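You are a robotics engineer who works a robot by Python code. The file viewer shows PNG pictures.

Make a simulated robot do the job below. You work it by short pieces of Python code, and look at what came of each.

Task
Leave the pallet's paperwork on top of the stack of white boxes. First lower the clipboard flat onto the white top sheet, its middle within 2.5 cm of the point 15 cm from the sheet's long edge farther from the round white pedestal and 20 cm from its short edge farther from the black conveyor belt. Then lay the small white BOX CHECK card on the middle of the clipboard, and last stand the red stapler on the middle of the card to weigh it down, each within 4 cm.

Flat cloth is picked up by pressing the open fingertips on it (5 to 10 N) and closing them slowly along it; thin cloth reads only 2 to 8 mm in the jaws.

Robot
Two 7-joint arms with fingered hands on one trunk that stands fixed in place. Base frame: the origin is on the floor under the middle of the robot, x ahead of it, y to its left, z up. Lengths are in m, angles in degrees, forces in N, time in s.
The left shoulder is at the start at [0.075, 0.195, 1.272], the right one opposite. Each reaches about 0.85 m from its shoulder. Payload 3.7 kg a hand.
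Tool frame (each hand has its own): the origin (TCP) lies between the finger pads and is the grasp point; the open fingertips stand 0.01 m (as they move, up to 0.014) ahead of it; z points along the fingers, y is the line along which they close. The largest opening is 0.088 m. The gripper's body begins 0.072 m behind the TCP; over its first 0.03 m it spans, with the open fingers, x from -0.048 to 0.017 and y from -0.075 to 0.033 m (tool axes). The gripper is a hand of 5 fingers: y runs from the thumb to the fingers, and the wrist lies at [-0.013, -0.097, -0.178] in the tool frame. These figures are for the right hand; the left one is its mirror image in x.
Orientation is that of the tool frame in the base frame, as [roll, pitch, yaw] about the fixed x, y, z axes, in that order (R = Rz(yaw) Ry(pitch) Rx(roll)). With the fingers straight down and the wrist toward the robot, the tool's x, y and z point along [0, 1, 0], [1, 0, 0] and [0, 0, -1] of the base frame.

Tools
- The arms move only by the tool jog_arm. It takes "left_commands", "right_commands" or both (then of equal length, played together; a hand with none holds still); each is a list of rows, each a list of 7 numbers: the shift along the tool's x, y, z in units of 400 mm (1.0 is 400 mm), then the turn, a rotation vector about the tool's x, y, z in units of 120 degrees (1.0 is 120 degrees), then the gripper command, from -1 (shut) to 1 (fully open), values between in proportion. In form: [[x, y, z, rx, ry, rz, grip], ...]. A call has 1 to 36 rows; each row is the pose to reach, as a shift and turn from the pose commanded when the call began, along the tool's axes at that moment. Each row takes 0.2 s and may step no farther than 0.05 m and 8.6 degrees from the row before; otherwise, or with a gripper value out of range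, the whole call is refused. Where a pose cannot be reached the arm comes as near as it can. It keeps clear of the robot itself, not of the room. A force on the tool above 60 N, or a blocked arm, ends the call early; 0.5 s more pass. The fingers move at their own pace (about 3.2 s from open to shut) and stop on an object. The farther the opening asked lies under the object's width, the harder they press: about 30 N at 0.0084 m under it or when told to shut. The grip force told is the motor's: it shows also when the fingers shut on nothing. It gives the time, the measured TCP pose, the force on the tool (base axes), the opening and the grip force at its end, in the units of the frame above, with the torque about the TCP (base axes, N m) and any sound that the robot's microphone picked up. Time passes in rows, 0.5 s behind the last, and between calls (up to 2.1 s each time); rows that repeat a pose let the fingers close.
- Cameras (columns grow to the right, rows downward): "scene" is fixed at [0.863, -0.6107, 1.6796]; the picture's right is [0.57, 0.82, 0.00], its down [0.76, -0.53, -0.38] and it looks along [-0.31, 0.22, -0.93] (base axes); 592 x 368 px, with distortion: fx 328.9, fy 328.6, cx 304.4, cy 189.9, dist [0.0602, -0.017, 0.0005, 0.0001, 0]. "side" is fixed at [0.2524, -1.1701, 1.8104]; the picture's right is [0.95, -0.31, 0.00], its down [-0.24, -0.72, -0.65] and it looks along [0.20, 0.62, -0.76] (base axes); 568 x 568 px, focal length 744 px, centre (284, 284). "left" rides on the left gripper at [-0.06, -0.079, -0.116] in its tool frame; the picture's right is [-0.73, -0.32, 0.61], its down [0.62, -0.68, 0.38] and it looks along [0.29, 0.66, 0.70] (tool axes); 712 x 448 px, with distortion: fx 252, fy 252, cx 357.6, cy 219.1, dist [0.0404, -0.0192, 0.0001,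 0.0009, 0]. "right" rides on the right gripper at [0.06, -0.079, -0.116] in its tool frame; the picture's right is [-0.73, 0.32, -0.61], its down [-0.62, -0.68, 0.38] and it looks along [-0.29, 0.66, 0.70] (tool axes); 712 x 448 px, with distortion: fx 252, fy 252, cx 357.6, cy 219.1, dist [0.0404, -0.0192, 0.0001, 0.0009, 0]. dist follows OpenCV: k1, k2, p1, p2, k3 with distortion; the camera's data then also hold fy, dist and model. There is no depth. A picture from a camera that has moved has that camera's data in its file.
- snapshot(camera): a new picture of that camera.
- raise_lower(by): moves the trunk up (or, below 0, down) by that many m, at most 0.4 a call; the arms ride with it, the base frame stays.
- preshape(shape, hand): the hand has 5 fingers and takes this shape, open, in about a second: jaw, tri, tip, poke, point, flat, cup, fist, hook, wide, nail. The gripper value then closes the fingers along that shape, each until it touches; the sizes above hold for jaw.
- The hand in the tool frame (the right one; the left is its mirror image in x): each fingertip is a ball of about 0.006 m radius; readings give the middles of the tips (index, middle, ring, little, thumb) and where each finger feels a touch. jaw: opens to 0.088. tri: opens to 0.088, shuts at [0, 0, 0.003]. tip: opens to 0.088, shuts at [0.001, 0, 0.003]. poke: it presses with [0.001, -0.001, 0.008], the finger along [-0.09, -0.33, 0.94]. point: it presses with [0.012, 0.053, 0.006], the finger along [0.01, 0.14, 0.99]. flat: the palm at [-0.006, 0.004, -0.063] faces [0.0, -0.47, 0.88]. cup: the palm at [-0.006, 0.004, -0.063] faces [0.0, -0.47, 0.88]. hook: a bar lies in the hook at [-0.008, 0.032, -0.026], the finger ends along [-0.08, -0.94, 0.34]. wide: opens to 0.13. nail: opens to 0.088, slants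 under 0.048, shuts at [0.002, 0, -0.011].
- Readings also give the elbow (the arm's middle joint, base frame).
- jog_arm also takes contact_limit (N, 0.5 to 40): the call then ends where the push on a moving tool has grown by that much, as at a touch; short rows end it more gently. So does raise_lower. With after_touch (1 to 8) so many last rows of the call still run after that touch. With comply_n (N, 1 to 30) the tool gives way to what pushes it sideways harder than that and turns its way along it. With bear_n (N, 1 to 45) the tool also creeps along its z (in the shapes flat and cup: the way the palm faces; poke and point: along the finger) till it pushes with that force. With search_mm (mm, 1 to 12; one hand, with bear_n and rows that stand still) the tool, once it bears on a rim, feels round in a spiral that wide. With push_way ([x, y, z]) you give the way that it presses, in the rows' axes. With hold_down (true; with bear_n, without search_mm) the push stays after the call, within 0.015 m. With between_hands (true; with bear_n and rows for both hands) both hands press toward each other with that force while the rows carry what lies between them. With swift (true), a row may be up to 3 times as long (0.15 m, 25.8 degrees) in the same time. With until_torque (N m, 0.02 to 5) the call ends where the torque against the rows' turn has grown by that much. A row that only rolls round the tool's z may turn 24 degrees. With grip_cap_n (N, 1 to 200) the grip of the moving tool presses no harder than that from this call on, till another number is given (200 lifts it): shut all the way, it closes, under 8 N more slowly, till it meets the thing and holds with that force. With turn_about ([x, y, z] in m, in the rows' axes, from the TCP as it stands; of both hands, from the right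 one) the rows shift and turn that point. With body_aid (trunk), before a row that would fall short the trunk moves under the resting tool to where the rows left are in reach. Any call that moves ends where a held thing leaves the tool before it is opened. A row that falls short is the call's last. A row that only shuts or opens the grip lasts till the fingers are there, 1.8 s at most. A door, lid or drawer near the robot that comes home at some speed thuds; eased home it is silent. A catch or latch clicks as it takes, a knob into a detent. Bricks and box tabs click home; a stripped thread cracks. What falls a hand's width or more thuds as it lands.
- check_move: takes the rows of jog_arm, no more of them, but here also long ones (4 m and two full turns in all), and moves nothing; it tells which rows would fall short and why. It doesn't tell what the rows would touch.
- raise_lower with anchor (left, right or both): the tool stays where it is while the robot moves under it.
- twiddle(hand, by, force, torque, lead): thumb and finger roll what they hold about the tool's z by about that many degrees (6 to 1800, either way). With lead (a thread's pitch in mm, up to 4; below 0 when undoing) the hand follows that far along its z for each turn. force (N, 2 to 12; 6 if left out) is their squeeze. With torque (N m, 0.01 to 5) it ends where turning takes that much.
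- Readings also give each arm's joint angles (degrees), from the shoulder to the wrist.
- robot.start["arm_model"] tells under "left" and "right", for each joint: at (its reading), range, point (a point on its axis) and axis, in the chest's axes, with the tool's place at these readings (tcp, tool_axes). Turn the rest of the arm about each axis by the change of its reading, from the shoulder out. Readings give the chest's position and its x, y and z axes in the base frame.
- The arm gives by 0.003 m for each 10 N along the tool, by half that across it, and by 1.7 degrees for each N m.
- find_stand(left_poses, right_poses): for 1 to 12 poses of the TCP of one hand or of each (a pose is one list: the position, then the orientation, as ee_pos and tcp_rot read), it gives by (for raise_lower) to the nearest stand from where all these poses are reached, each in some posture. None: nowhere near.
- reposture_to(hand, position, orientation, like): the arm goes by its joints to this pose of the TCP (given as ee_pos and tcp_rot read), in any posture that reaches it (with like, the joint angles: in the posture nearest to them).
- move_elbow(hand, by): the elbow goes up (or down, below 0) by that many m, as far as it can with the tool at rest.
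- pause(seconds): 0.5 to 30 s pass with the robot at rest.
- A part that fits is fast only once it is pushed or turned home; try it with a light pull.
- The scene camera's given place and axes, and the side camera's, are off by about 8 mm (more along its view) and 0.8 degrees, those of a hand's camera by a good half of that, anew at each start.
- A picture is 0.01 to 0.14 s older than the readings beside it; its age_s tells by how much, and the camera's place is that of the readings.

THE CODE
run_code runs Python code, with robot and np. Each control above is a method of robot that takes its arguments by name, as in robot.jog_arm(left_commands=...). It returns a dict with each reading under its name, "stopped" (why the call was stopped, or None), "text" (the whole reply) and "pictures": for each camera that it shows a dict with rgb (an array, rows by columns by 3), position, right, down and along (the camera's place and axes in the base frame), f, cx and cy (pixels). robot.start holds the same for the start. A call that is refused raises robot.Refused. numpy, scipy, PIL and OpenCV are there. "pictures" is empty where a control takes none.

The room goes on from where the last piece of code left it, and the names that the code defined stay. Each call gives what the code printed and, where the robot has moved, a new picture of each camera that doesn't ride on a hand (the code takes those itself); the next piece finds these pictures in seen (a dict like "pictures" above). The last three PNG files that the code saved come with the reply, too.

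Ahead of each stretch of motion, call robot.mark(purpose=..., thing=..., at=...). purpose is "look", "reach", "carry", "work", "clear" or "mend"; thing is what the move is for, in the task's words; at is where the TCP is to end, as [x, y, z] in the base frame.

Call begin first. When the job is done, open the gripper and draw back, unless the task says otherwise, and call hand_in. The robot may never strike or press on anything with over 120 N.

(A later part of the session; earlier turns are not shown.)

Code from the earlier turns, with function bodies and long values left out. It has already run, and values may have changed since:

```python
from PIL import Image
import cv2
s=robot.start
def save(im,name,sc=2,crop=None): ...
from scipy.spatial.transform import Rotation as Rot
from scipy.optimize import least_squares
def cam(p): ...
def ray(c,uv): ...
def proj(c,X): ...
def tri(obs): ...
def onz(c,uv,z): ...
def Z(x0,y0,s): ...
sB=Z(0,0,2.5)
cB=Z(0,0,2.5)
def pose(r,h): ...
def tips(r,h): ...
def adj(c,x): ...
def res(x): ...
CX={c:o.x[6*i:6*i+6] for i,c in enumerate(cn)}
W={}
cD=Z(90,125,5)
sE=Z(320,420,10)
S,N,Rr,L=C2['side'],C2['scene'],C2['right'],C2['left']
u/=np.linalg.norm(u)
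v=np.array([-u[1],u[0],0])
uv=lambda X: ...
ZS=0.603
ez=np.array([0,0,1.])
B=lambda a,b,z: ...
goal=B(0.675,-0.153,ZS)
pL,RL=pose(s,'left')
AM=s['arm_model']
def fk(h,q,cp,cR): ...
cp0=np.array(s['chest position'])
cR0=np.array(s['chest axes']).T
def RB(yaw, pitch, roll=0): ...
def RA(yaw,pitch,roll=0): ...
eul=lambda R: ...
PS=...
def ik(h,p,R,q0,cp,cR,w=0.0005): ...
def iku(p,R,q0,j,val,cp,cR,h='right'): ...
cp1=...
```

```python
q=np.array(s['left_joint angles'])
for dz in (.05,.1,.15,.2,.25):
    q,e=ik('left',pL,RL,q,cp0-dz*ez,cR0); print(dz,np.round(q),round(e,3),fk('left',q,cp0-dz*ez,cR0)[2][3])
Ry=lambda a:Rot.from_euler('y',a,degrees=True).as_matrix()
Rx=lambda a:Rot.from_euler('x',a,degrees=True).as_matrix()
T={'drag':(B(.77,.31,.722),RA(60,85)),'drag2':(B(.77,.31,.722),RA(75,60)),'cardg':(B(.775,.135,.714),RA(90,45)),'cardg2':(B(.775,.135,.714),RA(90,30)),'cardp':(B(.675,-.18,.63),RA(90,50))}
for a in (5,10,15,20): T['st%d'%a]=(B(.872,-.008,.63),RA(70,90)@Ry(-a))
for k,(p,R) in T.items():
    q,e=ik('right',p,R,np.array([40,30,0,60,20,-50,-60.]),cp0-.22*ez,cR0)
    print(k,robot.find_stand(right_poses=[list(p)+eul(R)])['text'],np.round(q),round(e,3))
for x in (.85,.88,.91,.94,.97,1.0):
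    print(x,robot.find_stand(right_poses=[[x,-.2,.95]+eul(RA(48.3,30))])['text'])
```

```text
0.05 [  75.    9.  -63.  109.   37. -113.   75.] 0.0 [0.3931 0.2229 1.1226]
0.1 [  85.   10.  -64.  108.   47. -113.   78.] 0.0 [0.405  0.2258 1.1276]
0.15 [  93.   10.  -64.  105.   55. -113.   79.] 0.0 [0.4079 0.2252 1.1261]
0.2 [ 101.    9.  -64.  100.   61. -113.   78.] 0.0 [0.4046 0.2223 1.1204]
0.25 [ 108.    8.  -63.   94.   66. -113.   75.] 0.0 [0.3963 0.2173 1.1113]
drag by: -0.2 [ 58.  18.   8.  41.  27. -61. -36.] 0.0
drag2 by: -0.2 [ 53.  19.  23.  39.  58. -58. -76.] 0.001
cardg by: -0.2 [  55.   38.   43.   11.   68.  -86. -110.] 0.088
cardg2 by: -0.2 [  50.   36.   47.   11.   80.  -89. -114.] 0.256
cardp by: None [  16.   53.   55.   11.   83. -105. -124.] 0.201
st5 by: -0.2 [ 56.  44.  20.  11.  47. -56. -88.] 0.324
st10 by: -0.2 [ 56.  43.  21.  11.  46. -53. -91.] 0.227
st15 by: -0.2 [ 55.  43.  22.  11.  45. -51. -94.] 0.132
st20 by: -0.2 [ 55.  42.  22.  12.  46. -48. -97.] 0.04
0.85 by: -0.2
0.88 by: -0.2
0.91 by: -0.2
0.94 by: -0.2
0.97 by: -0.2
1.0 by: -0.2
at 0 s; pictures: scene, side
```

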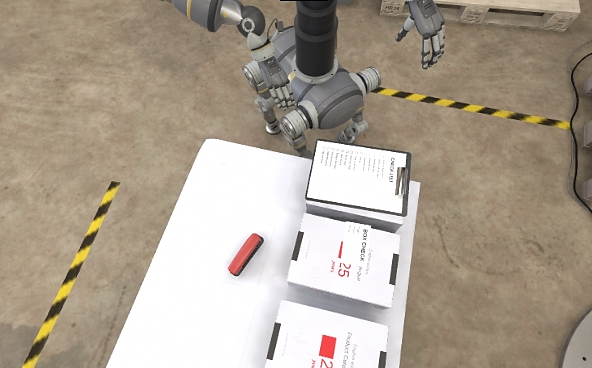

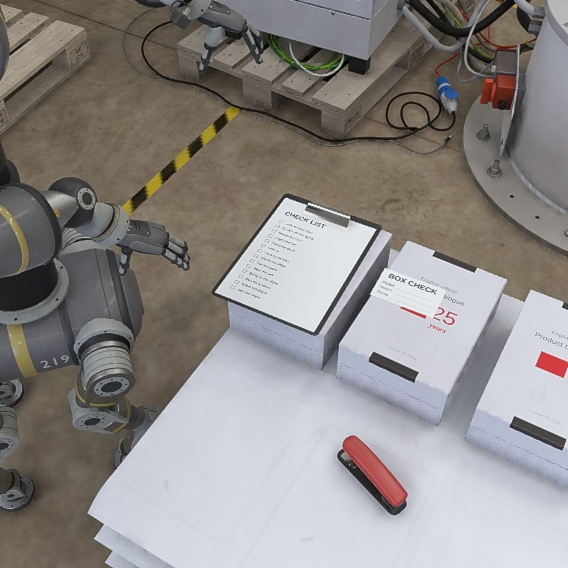

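```python
import time
wt=np.array([-0.013,-0.097,-0.178])
def by_for(w,el):
    R=RA(48.3,el+30);p=w-R@wt
    return robot.find_stand(right_poses=[list(p)+eul(R)])['by']
t0=time.time()
for el in (0,30,55):
    d=np.array([np.cos(np.radians(el)),0,-np.sin(np.radians(el))])
    print(el,[(round(L_,2),by_for(np.array([.075,-.2,1.1])+d*L_,el)) for L_ in np.arange(.54,.92,.03)],time.time()-t0)
```

```text
0 [(np.float64(0.54), -0.1), (np.float64(0.57), -0.1), (np.float64(0.6), -0.2), (np.float64(0.63), -0.2), (np.float64(0.66), -0.2), (np.float64(0.69), -0.2), (np.float64(0.72), -0.2), (np.float64(0.75), -0.2), (np.float64(0.78), None), (np.float64(0.81), None), (np.float64(0.84), None), (np.float64(0.87), None), (np.float64(0.9), None)] 1.110708236694336
30 [(np.float64(0.54), -0.2), (np.float64(0.57), -0.2), (np.float64(0.6), -0.2), (np.float64(0.63), -0.2), (np.float64(0.66), -0.2), (np.float64(0.69), -0.2), (np.float64(0.72), -0.2), (np.float64(0.75), -0.2), (np.float64(0.78), None), (np.float64(0.81), None), (np.float64(0.84), None), (np.float64(0.87), None), (np.float64(0.9), None)] 1.9684879779815674
55 [(np.float64(0.54), -0.2), (np.float64(0.57), -0.2), (np.float64(0.6), -0.2), (np.float64(0.63), -0.2), (np.float64(0.66), -0.2), (np.float64(0.69), -0.2), (np.float64(0.72), -0.2), (np.float64(0.75), None), (np.float64(0.78), None), (np.float64(0.81), None), (np.float64(0.84), None), (np.float64(0.87), None), (np.float64(0.9), None)] 2.740077495574951
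at 0 s; pictures: scene, side
```

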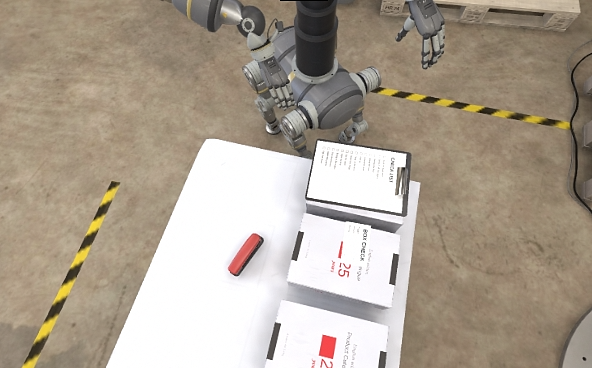

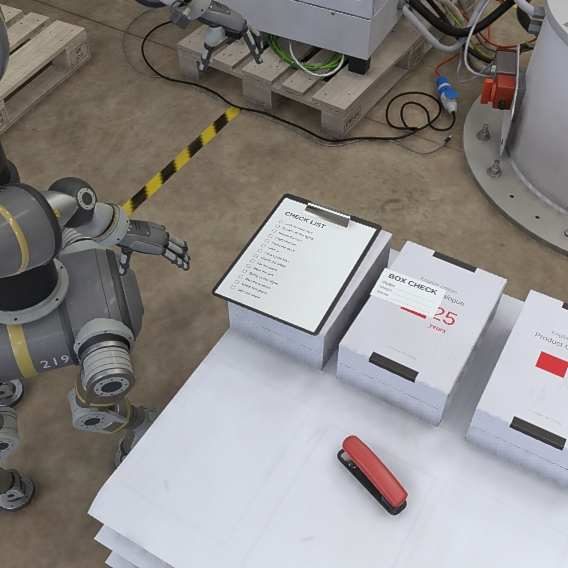

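```python
allp=[PS['grasp'],PS['place'],PS['rel'],(B(.40,.30,.716),RB(3,0)),(B(.465,.30,.78),RB(3,-20)),(B(.52,.0,.75),RB(3,-20)),T['drag'],T['cardg'],T['st10']]
print(robot.find_stand(right_poses=[list(p)+eul(R) for p,R in allp])['text'])
for dz,dx,pit in ((.1,.065,8),(.2,.13,17)):
    cp=cp0+np.array([dx,0,-dz]);cR=Ry(pit)@cR0
    for p,R in allp[:6]:
        print(dz,uv(p))
        q,e=ik('right',p,R,np.array([0,30,0,80,-30,-60,-90.]),cp,cR)
        for val in (0,15,30,45):
            q,e=iku(p,R,q,1,val,cp,cR); print('   ',np.round(q),round(e,3),fk('right',q,cp,cR)[2][3])
```

```text
by: None
0.1 [0.465 0.3   0.716]
    [ 12.   0. -35.  86. -64. -79. -90.] 0.0 [ 0.159  -0.1773  0.8357]
    [ 30.  15. -64.  86. -39. -99. -75.] 0.0 [ 0.2469 -0.2545  0.8581]
    [  47.   19.  -90.   86.  -16. -107.  -58.] 0.007 [ 0.3238 -0.2748  0.9017]
    [  47.   19.  -90.   87.  -16. -107.  -58.] 0.016 [ 0.3236 -0.2761  0.9019]
0.1 [ 0.585 -0.145  0.62 ]
    [ -17.   -0.   45.   98.   24.  -44. -185.] 0.0 [-0.0058 -0.2159  0.8689]
    [ -28.   15.   29.   98.   18.  -37. -156.] 0.0 [-0.0477 -0.2947  0.911 ]
    [ -35.   30.   16.   98.    7.  -33. -126.] 0.0 [-0.0495 -0.3681  0.955 ]
    [-38.  45.   3.  98.  -6. -33. -95.] 0.0 [-0.0215 -0.4311  0.9965]
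0.1 [ 0.55  -0.145  0.63 ]
    [  -9.   -0.   52.  104.   18.  -82. -188.] 0.0 [ 0.0329 -0.2184  0.8532]
    [ -24.   15.   36.  104.   30.  -73. -167.] 0.0 [-0.0285 -0.2979  0.8993]
    [ -33.   30.   24.  104.   37.  -63. -150.] 0.0 [-0.0431 -0.3719  0.9526]
    [ -40.   45.   15.  104.   40.  -52. -134.] 0.0 [-0.0248 -0.4354  1.0059]
0.1 [0.4   0.3   0.716]
    [ 11.   0. -43.  93. -54. -89. -92.] 0.0 [ 0.1491 -0.1741  0.8355]
    [  37.   15.  -79.   93.  -20. -110.  -66.] 0.0 [ 0.2806 -0.2523  0.8713]
    [  46.   16.  -90.   93.   -9. -112.  -56.] 0.008 [ 0.3201 -0.2578  0.8947]
    [  46.   16.  -90.   94.   -9. -112.  -56.] 0.017 [ 0.32   -0.259   0.8949]
0.1 [0.465 0.3   0.78 ]
    [ 11.   0. -36.  93. -74. -82. -93.] 0.0 [ 0.1523 -0.177   0.8354]
    [  28.   15.  -62.   93.  -51. -103.  -82.] 0.0 [ 0.2391 -0.2551  0.8556]
    [  49.   20.  -90.   93.  -25. -117.  -64.] 0.006 [ 0.33   -0.2812  0.9081]
    [  49.   20.  -90.   93.  -25. -117.  -64.] 0.014 [ 0.3297 -0.2823  0.9083]
0.1 [0.52 0.   0.75]
    [-30.   0.   8. 114. -81. -36. -82.] 0.0 [-0.0656 -0.1987  0.9054]
    [-31.  15.  -3. 114. -75. -52. -77.] 0.0 [-0.0605 -0.2791  0.9151]
    [-28.  30. -15. 114. -69. -67. -71.] 0.0 [-0.0298 -0.3541  0.9292]
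    [-20.  45. -33. 114. -60. -83. -63.] 0.0 [ 0.0283 -0.4185  0.9473]
0.2 [0.465 0.3   0.716]
    [   9.    0.  -37.  114.  -69.  -87. -107.] 0.0 [ 0.1565 -0.1767  0.7356]
    [  25.   15.  -54.  114.  -54. -107.  -96.] 0.0 [ 0.2379 -0.2572  0.7394]
    [  57.   25.  -90.  114.  -18. -128.  -65.] 0.003 [ 0.3861 -0.3092  0.8102]
    [  57.   25.  -90.  114.  -18. -128.  -65.] 0.011 [ 0.3858 -0.3103  0.8105]
0.2 [ 0.585 -0.145  0.62 ]
    [ -25.    0.   50.  119.   34.  -52. -180.] 0.0 [-0.0242 -0.2176  0.8227]
    [ -39.   15.   37.  119.   27.  -41. -153.] 0.0 [-0.0607 -0.2985  0.8903]
    [ -50.   30.   29.  119.   13.  -34. -124.] 0.0 [-0.0538 -0.3738  0.9512]
    [-59.  45.  24. 119.  -5. -33. -91.] 0.0 [-0.0154 -0.4385  1.0021]
0.2 [ 0.55  -0.145  0.63 ]
    [ -12.    0.   61.  123.   30.  -95. -186.] 0.0 [ 0.0327 -0.2209  0.7801]
    [ -32.   15.   47.  123.   42.  -79. -164.] 0.0 [-0.0391 -0.3021  0.8633]
    [ -47.   30.   40.  123.   47.  -63. -148.] 0.0 [-0.0483 -0.3779  0.9455]
    [ -62.   45.   37.  123.   47.  -48. -131.] 0.0 [-0.0149 -0.4429  1.0195]
0.2 [0.4   0.3   0.716]
    [  11.    0.  -47.  118.  -63. -101. -107.] 0.0 [ 0.1602 -0.1726  0.7353]
    [  35.   15.  -70.  118.  -38. -125.  -86.] 0.0 [ 0.2889 -0.2534  0.7481]
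    [  56.   19.  -90.  118.  -10. -134.  -61.] 0.006 [ 0.3851 -0.2727  0.7962]
    [  56.   19.  -90.  118.  -10. -134.  -61.] 0.014 [ 0.3849 -0.2737  0.7963]
0.2 [0.465 0.3   0.78 ]
    [  10.    0.  -39.  119.  -79.  -88. -111.] 0.0 [ 0.1616 -0.1757  0.735 ]
    [  27.   15.  -56.  119.  -65. -110. -104.] 0.0 [ 0.2503 -0.2565  0.7408]
    [  59.   25.  -90.  119.  -31. -136.  -76.] 0.003 [ 0.3966 -0.3054  0.8164]
    [  59.   25.  -90.  119.  -31. -136.  -76.] 0.011 [ 0.3962 -0.3064  0.8165]
0.2 [0.52 0.   0.75]
    [-40.  -0.   9. 137. -71. -37. -89.] 0.0 [-0.075  -0.1996  0.882 ]
    [-41.  15.   2. 137. -72. -53. -82.] 0.0 [-0.0693 -0.282   0.8944]
    [-41.  30.  -5. 137. -70. -68. -76.] 0.0 [-0.04   -0.3587  0.9069]
    [-38.  45. -15. 137. -67. -83. -70.] 0.0 [ 0.0114 -0.4245  0.9184]
at 0 s; pictures: scene, side
```

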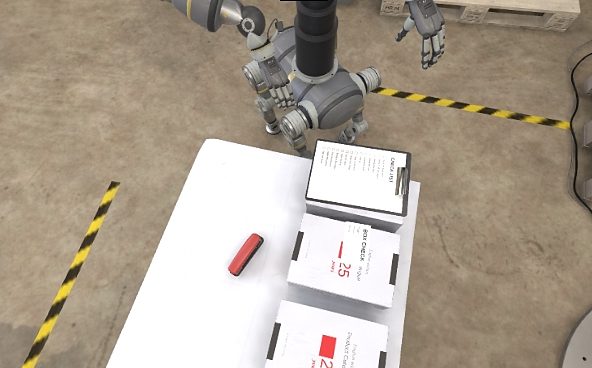

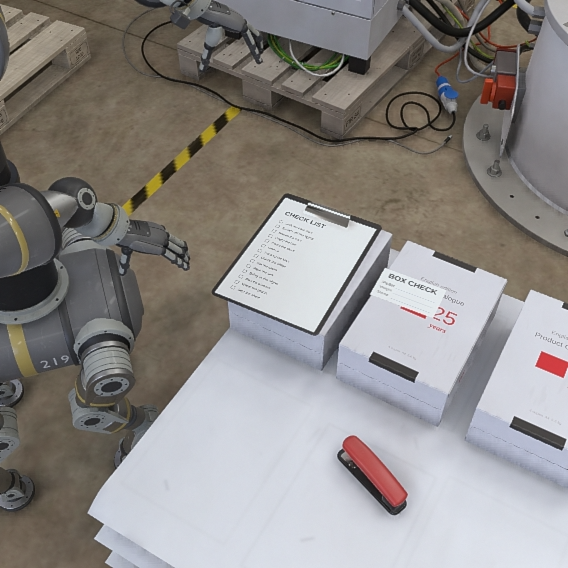

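```python
from scipy.spatial.transform import Slerp
from scipy.interpolate import PchipInterpolator
last=s
def show(r,h='right'):
    global last
    last=r
    p,R=pose(r,h)
    print('t',r['time_s'],'stopped',r['stopped'],'| uvz',uv(p),'z-axis',uv(R[:,2]),'F',r[h+'_wrist_force'],'T',r[h+'_torque'],'open',r[h+'_opening'],'gf',r[h+'_grip_force'],'q',r[h+'_joint angles'],'elbow',r[h+'_elbow'])
    for k in r:
        if k not in s: print('  ',k,r[k])
G=lambda w:float(np.clip(w/0.088*2-1,-1,1))
def rows(path,p0,R0):
    out=[]
    for p,R,w in path:
        out.append(list(R0.T@(p-p0)/.4)+list(np.degrees(Rot.from_matrix(R0.T@R).as_rotvec())/120)+[G(w)])
    return [[float(x) for x in r] for r in out]
def sl(R0,R1,t): return R0@Rot.from_rotvec(Rot.from_matrix(R0.T@R1).as_rotvec()*t).as_matrix()
def ease(n,a=.25):
    t=np.arange(1,n+1)/n
    return np.where(t<a,t*t/(2*a),np.where(t>1-a,1-a-(1-t)**2/(2*a),t-a/2))/(1-a)
robot.mark(purpose='reach',thing='clipboard',at=[float(x) for x in B(.465,.30,.716)])
r=robot.raise_lower(by=-0.1); show(r); print(r['text'])
```

```text
t 1.8 stopped None | uvz [ 0.4203 -0.001   0.7686] z-axis [-0.1077 -0.1136 -0.9877] F [-0.1, -0.4, 0.5] T [0.0, 0.0, -0.06] open 0.0878 gf 0.1 q [-53.2, 49.6, 20.9, 143.7, 17.9, -48.1, 39.5] elbow [-0.0427, -0.4533, 1.0789]
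   the right hand was carried 0.017 m aside 
time_s: 1.8
left_ee_pos: [0.506, -0.0662, 0.9831]
left_tcp_rot: [179.9, 0.0, 90.1]
left_wrist_force: [-1.2, 0.0, 0.0]
left_torque: [-0.01, -0.02, 0.04]
left_opening: 0.0876
left_grip_force: 0.0
left_shape: jaw
left_fingertips: [[-0.0055, 0.0486, 0.0017], [0.0091, 0.05, 0.003], [0.0228, 0.0501, 0.0001], [0.0359, 0.048, -0.0162], [0.0006, -0.0497, 0.0013]]
left_joint angles: [88.8, 11.7, -74.3, 122.4, 38.7, -115.3, 90.2]
left_elbow: [0.4639, 0.2321, 1.062]
right_ee_pos: [0.2787, -0.3146, 0.7686]
right_tcp_rot: [-171.0, -0.3, 90.1]
right_wrist_force: [-0.1, -0.4, 0.5]
right_torque: [0.0, 0.0, -0.06]
right_opening: 0.0878
right_grip_force: 0.1
right_shape: jaw
right_fingertips: [[0.0056, 0.0489, 0.0024], [-0.0093, 0.0498, 0.003], [-0.0224, 0.0492, -0.0006], [-0.0359, 0.0477, -0.0162], [0.0006, -0.0498, 0.0007]]
right_joint angles: [-53.2, 49.6, 20.9, 143.7, 17.9, -48.1, 39.5]
right_elbow: [-0.0427, -0.4533, 1.0789]
trunk travel left (down, up): [-0.19, 0.226]
chest position: [0.1275, -0.0002, 1.1759]
chest axes: [[0.9451, 0.0, -0.3268], [0.0, 1.0, 0.0001], [0.3268, -0.0001, 0.9451]]
the right hand was carried 0.017 m aside
at 2 s; pictures: scene, side
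```

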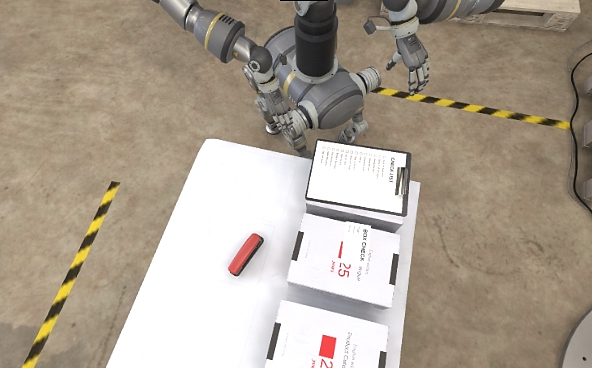

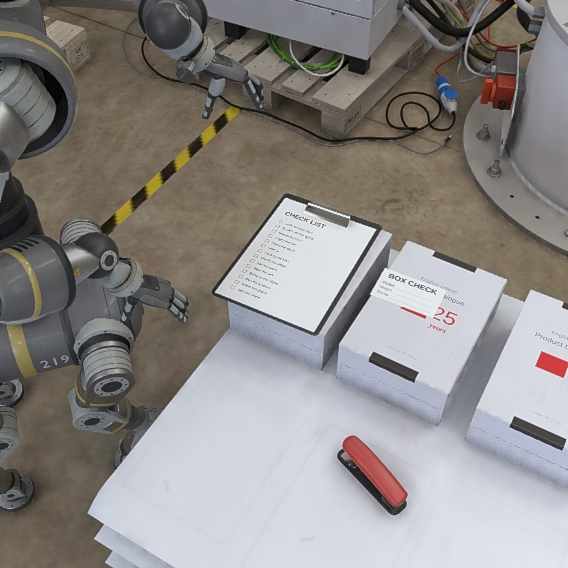

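```python
def chest(r): return np.array(r['chest position']),np.array(r['chest axes']).T
cp,cR=chest(last)
p0,R0=pose(last,'right');q0=np.array(last['right_joint angles'])
pg,Rg=B(.40,.287,.712),RB(3,-5)
q1,e=ik('right',pg,Rg,np.array([25,8,-50,93,-45,-95,-85.]),cp,cR);print(q1,e)
n=24;pathR=[];pathL=[]
off=p0-fk('right',q0,cp,cR)[0]
pl0,Rl0=pose(last,'left');pl1=np.array([.56,.17,1.0]);Rl1=Rot.from_euler('z',-35,degrees=True).as_matrix()@RA(48.3,75)
for t in ease(n,.15):
    q=q0+(q1-q0)*t;p,R,pts=fk('right',q,cp,cR);p=p+off*(1-t)
    pathR.append((p,R,.088-.05*t))
    print(np.round(t,2),uv(p),uv(R[:,2]),uv(R[:,1]),uv(pts[5]),np.degrees(Rot.from_matrix(R.T@(pathR[-2][1] if len(pathR)>1 else R0)).magnitude()).round(1))
for t in list(ease(14))+[1]*10: pathL.append((pl0+(pl1-pl0)*t,sl(Rl0,Rl1,t),.088))
print(robot.check_move(right_commands=rows(pathR,p0,R0),left_commands=rows(pathL,pl0,Rl0))['text'])
```

```text
[ 21.7537   7.4946 -54.8647  91.849  -50.7865 -96.9643 -82.3713] 7.368677782649404e-05
0.01 [ 0.4214 -0.0027  0.7661] [-0.0996 -0.1257 -0.987 ] [ 0.6503  0.7425 -0.1602] [ 0.3854 -0.0606  0.9563] 0.9
0.03 [ 0.4246 -0.0076  0.7585] [-0.073  -0.1587 -0.9846] [ 0.6374  0.7518 -0.1685] [ 0.3853 -0.0603  0.9496] 2.6
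0.06 [ 0.429  -0.015   0.7461] [-0.0305 -0.2131 -0.9765] [ 0.614   0.7669 -0.1865] [ 0.3846 -0.0591  0.9383] 4.3
0.11 [ 0.4332 -0.0235  0.7295] [ 0.0248 -0.2851 -0.9581] [ 0.5778  0.7862 -0.219 ] [ 0.3829 -0.0558  0.9225] 5.9
0.16 [ 0.4358 -0.0299  0.7125] [ 0.0804 -0.3564 -0.9309] [ 0.5345  0.8037 -0.2615] [ 0.3801 -0.0504  0.9058] 6.2
0.21 [ 0.4367 -0.0335  0.6964] [ 0.1351 -0.4213 -0.8968] [ 0.4855  0.8171 -0.3107] [ 0.3763 -0.0427  0.8892] 6.3
0.25 [ 0.4362 -0.034   0.6812] [ 0.1905 -0.4783 -0.8572] [ 0.4308  0.8254 -0.3649] [ 0.3716 -0.0327  0.8729] 6.4
0.3 [ 0.4348 -0.0313  0.6671] [ 0.2478 -0.5262 -0.8134] [ 0.3706  0.8272 -0.4222] [ 0.366  -0.0204  0.8571] 6.6
0.35 [ 0.4328 -0.0253  0.6545] [ 0.3081 -0.5636 -0.7664] [ 0.3057  0.8215 -0.4812] [ 0.3596 -0.0058  0.8422] 6.8
0.4 [ 0.4304 -0.016   0.6435] [ 0.3722 -0.5894 -0.717 ] [ 0.2374  0.8072 -0.5404] [0.3524 0.011  0.8283] 7.0
0.45 [ 0.428  -0.0035  0.6343] [ 0.4399 -0.6027 -0.6657] [ 0.1675  0.7833 -0.5986] [0.3445 0.0297 0.8158] 7.2
0.5 [0.4256 0.0122 0.6273] [ 0.5109 -0.6028 -0.6128] [ 0.0984  0.7492 -0.655 ] [0.3359 0.0503 0.8049] 7.3
0.55 [0.4235 0.0308 0.6226] [ 0.584  -0.5892 -0.5584] [ 0.0329  0.7045 -0.7089] [0.3265 0.0723 0.7956] 7.5
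0.6 [0.4216 0.0522 0.6204] [ 0.6576 -0.5616 -0.5021] [-0.0259  0.6493 -0.7601] [0.3165 0.0956 0.7882] 7.7
0.65 [0.42   0.076  0.6209] [ 0.7298 -0.5203 -0.4435] [-0.0746  0.5842 -0.8081] [0.3059 0.1197 0.7826] 7.8
0.7 [0.4185 0.1019 0.6242] [ 0.798 -0.466 -0.382] [-0.11    0.5106 -0.8527] [0.2946 0.1444 0.779 ] 8.0
0.75 [0.417  0.1297 0.6305] [ 0.86   -0.3999 -0.3169] [-0.1292  0.4302 -0.8934] [0.2827 0.1693 0.7773] 8.1
0.79 [0.4153 0.1589 0.6399] [ 0.9131 -0.3237 -0.2479] [-0.1298  0.3454 -0.9294] [0.2703 0.194  0.7773] 8.2
0.84 [0.4132 0.1891 0.6524] [ 0.9551 -0.2395 -0.1745] [-0.1103  0.259  -0.9595] [0.2574 0.2183 0.779 ] 8.2
0.89 [0.4103 0.2198 0.6678] [ 0.9839 -0.1499 -0.0967] [-0.0701  0.1739 -0.9822] [0.2441 0.2418 0.7821] 8.3
0.94 [0.4066 0.2491 0.6853] [ 0.9979 -0.0624 -0.0192] [-0.0131  0.0967 -0.9952] [0.2312 0.2633 0.7863] 7.9
0.97 [0.4032 0.2703 0.6996] [0.9992 0.0017 0.0393] [ 0.0392  0.044  -0.9982] [0.2216 0.2783 0.7899] 5.8
0.99 [0.4009 0.2828 0.7088] [0.9964 0.0396 0.0751] [ 0.0746  0.0142 -0.9971] [0.2159 0.287  0.7922] 3.5
1.0 [0.4   0.287 0.712] [0.9948 0.0522 0.0871] [ 0.087   0.0046 -0.9962] [0.214  0.2898 0.793 ] 1.2
every row is in reach
left fingertips at the last pose, as now bent (base frame): [[0.597, 0.139, 1.008], [0.606, 0.15, 1.007], [0.613, 0.162, 1.01], [0.616, 0.176, 1.025], [0.521, 0.198, 0.983]]
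right fingertips at the last pose, as now bent (base frame): [[0.48, -0.117, 0.659], [0.491, -0.108, 0.658], [0.499, -0.096, 0.657], [0.497, -0.075, 0.658], [0.478, -0.106, 0.757]]
at 2 s; pictures: scene, side
```

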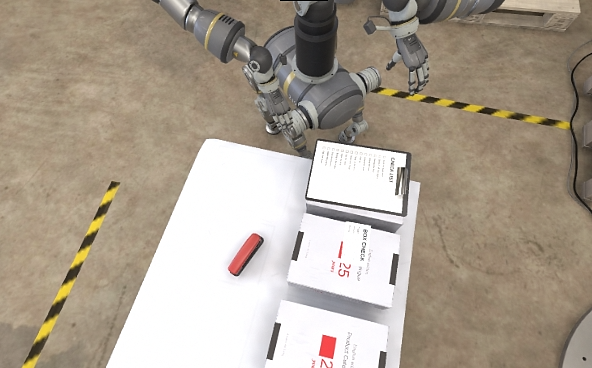

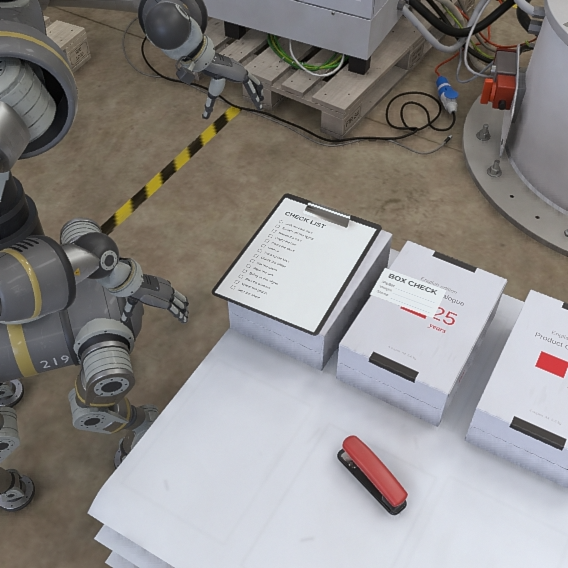

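```python
pr=[]
for (p,R,w),t in zip(pathR,ease(n,.15)):
    a=uv(p0)
    pr.append((B(a[0]+(.40-a[0])*t,a[1]+(.287-a[1])*t**1.7,.712+(a[2]-.712)*(1-t)**4),R,w))
q=q0
for p,R,w in pr[::2]:
    q,e=ik('right',p,R,q,cp,cR);print(np.round(q),round(e,3),uv(p+R@np.array([-.01,w/2+.012,.005])))
print(robot.check_move(right_commands=rows(pr,p0,R0),left_commands=rows(pathL,pl0,Rl0))['text'])
```

```text
[-53.  51.  21. 142.  18. -46.  40.] 0.081 [0.4635 0.0333 0.7533]
[-47.  52.  13. 142.  11. -53.  39.] 0.078 [0.4602 0.0361 0.742 ]
[-34.  52.  -1. 142.   3. -67.  33.] 0.031 [0.4538 0.0466 0.7249]
[-21.  49. -14. 140.  -1. -79.  22.] 0.0 [0.4463 0.0628 0.7107]
[ -9.  45. -25. 137.  -4. -89.   9.] 0.0 [0.4381 0.0831 0.6996]
[  1.  41. -34. 133.  -7. -97.  -3.] 0.0 [0.4297 0.1069 0.6915]
[  10.   37.  -43.  128.   -9. -102.  -15.] 0.0 [0.4216 0.1337 0.6859]
[  18.   33.  -52.  123.  -12. -107.  -27.] 0.0 [0.4146 0.1633 0.6824]
[  25.   29.  -60.  116.  -16. -109.  -38.] 0.0 [0.4096 0.1958 0.6804]
[  32.   24.  -68.  109.  -20. -111.  -49.] 0.0 [0.4069 0.2317 0.6799]
[  38.   19.  -76.   99.  -23. -111.  -59.] 0.0 [0.4064 0.2704 0.6805]
[  41.   16.  -80.   93.  -26. -111.  -64.] 0.0 [0.407  0.2943 0.6814]
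every row is in reach
left fingertips at the last pose, as now bent (base frame): [[0.597, 0.139, 1.008], [0.606, 0.15, 1.007], [0.613, 0.162, 1.01], [0.616, 0.176, 1.025], [0.521, 0.198, 0.983]]
right fingertips at the last pose, as now bent (base frame): [[0.48, -0.117, 0.659], [0.491, -0.108, 0.658], [0.499, -0.096, 0.657], [0.497, -0.075, 0.658], [0.478, -0.106, 0.757]]
at 2 s; pictures: scene, side
```

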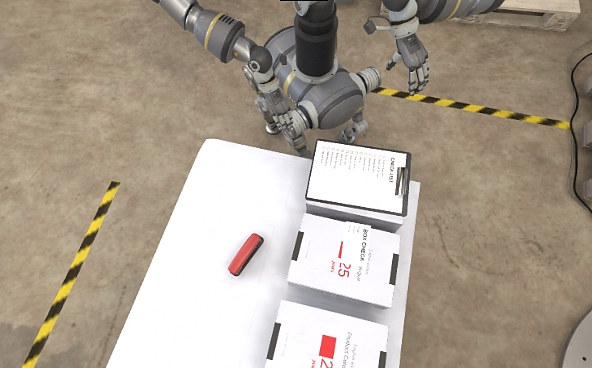

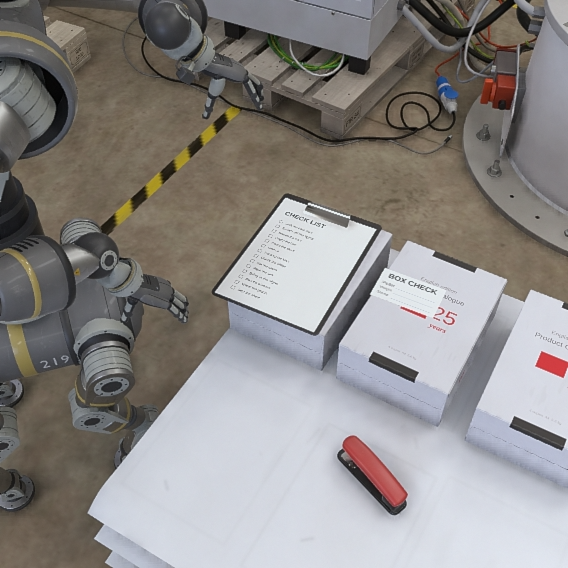

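```python
pr=[(p,R,.088-.058*t) for (p,R,w),t in zip(pr,ease(n,.15))]
robot.mark(purpose='reach',thing='clipboard',at=[float(x) for x in pg])
r=robot.jog_arm(right_commands=rows(pr,p0,R0),left_commands=rows(pathL,pl0,Rl0)); show(r); print(r['right_fingertips'],r['chest position'])
cmd=(pr[-1][0],pr[-1][1])
def snap(c):
    p=robot.snapshot(camera=c)['pictures'][c]; return p['rgb'],adj(cam(p),CX[c])
ir,cr=snap('right');il,cl=snap('left');isd,_=snap('side')
save(ir,'a.png',2);save(il,'b.png',2);save(isd,'c.png',4,(120,100,400,360))
```

```text
t 7.1 stopped None | uvz [0.4008 0.2849 0.7066] z-axis [0.9951 0.0497 0.0854] F [-0.9, 0.3, -0.4] T [-0.02, -0.03, -0.01] open 0.0299 gf 0.1 q [42.6, 15.5, -82.7, 91.2, -23.9, -111.3, -62.6] elbow [0.2822, -0.254, 0.8677]
   left joints allow a turn about the tool's z of [210.0, -130.0]
   right joints allow a turn about the tool's z of [170.0, -90.0]
[[0.0052, 0.0212, 0.0023], [-0.0092, 0.0211, 0.0028], [-0.0233, 0.0211, -0.0002], [-0.0363, 0.0229, -0.0099], [-0.0003, -0.0218, 0.0036]] [0.1282, 0.001, 1.1766]
at 7 s; pictures: scene, side, a.png, b.png, c.png
```

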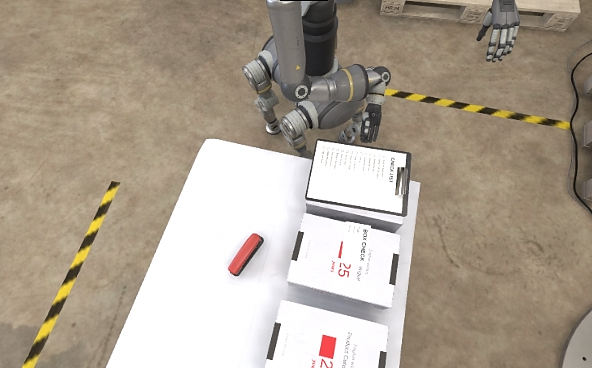

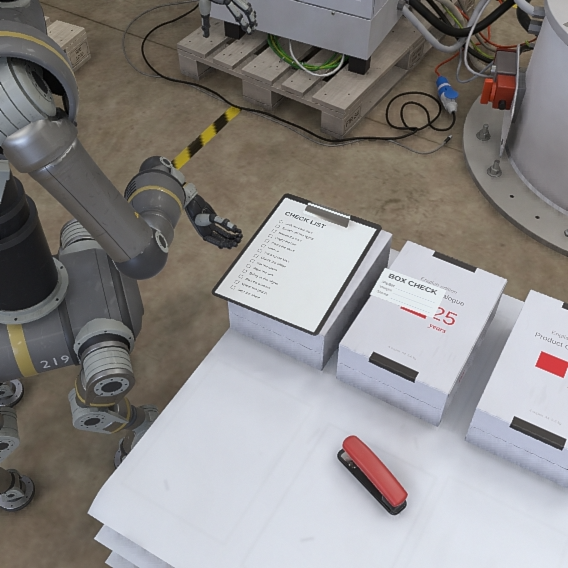

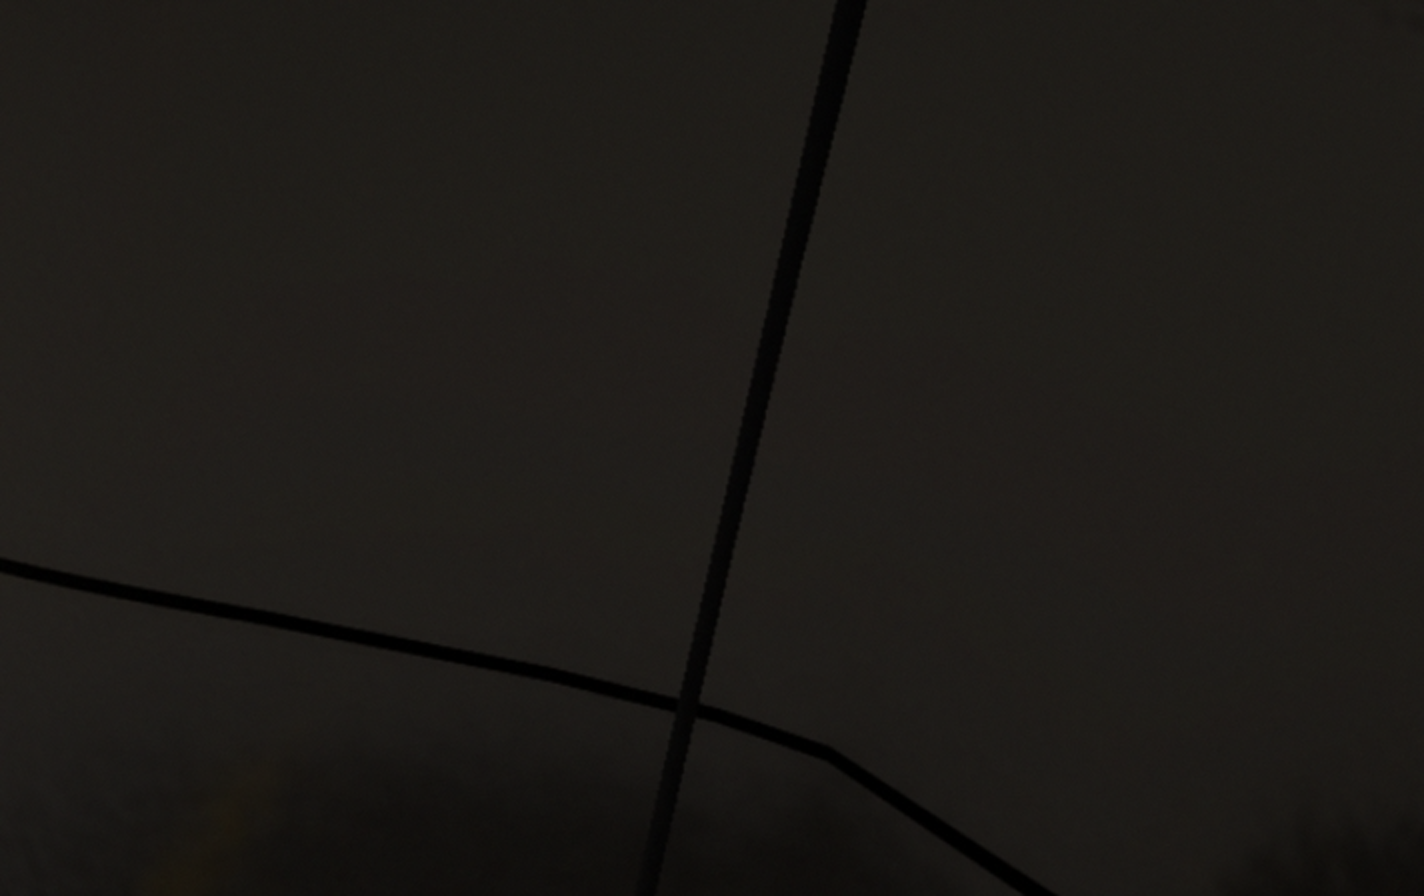

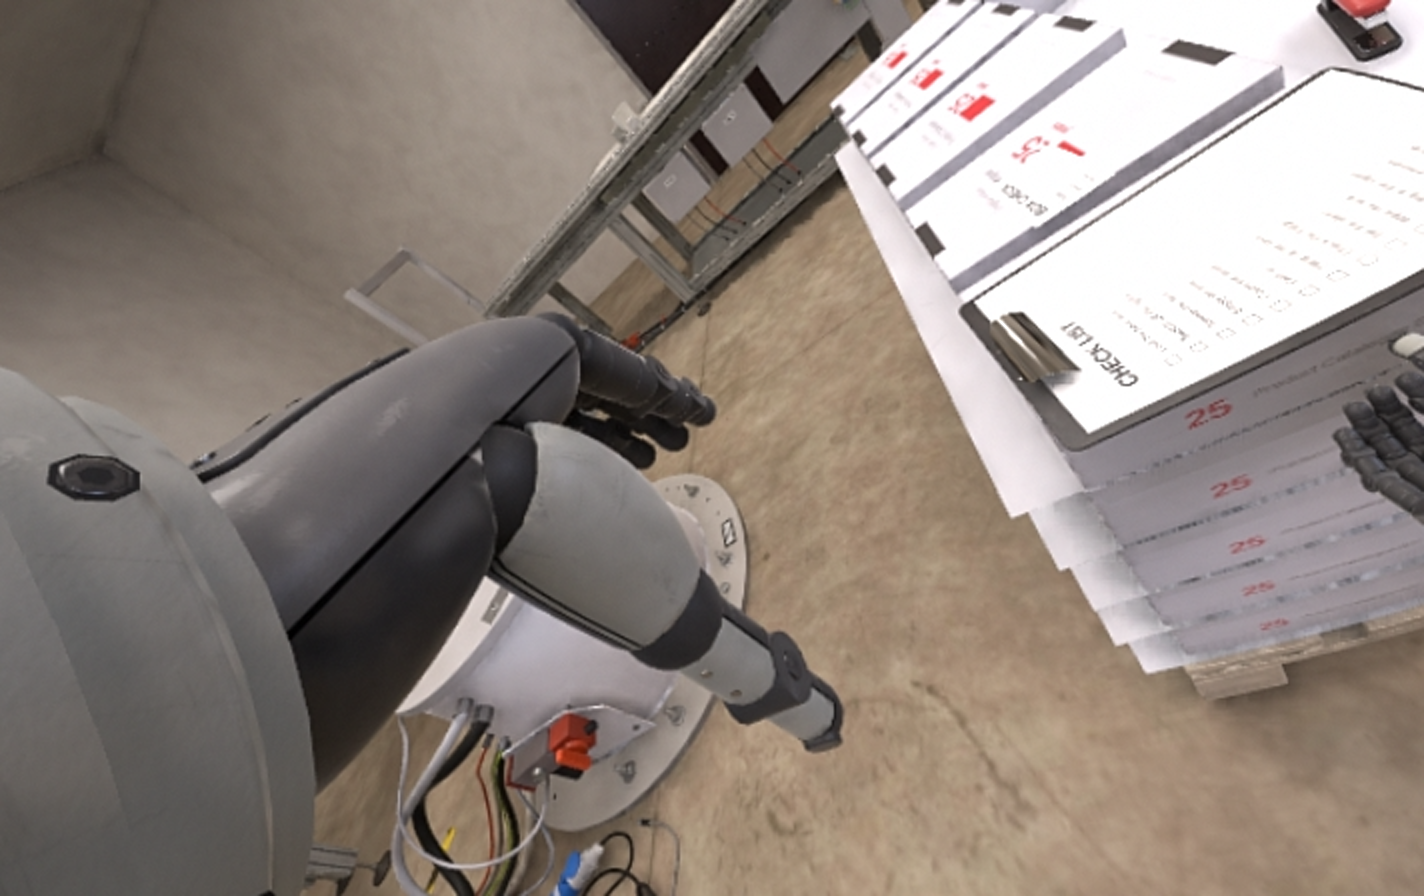

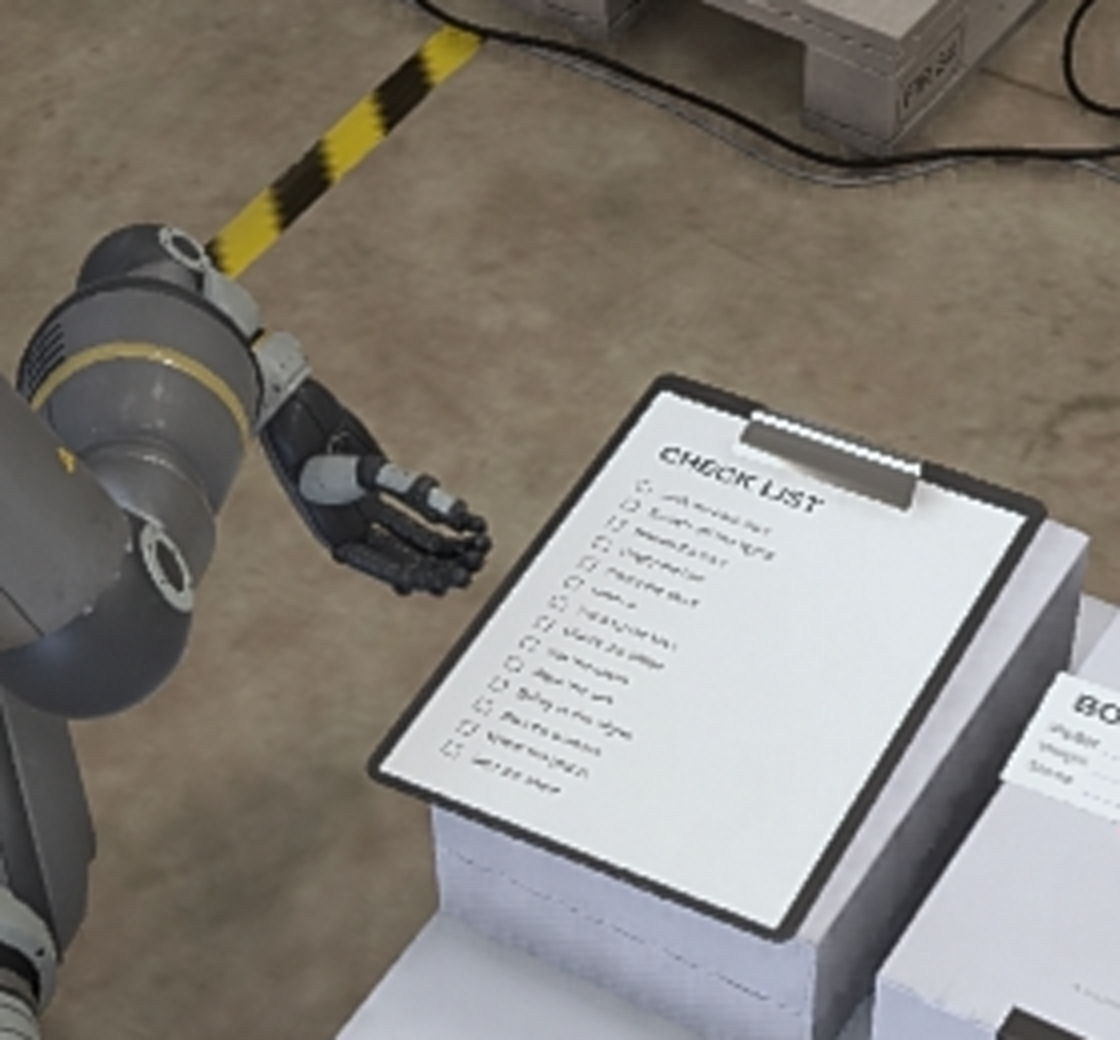

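```python
def over(im,c,pts,name,sc,crop,lines=()):
    im=cv2.resize(im[crop[1]:crop[3],crop[0]:crop[2]],None,fx=sc,fy=sc,interpolation=cv2.INTER_CUBIC).copy()
    f=lambda X:np.round((proj(c,X)-crop[:2])*sc).astype(int)
    for q in (f(np.array(pts)) if len(pts) else []): cv2.circle(im,tuple(map(int,q)),3,(0,255,0),-1)
    for l in lines: cv2.polylines(im,[f(np.array(l)).astype(np.int32)],True,(0,160,255),1)
    Image.fromarray(im).save(name)
isc,_=snap('scene')
pts=list(tips(last,'right'))+[W[k] for k in('pTL','pTR','pBL','pBR','cardTL','cardBL','b2BL')]
over(il,cl,pts,'a.png',5,(460,10,712,270));over(isd,S,pts,'b.png',8,(170,180,300,310));over(isc,N,pts,'c.png',9,(300,80,420,200))
```

```text
at 7 s; pictures: a.png, b.png, c.png
```

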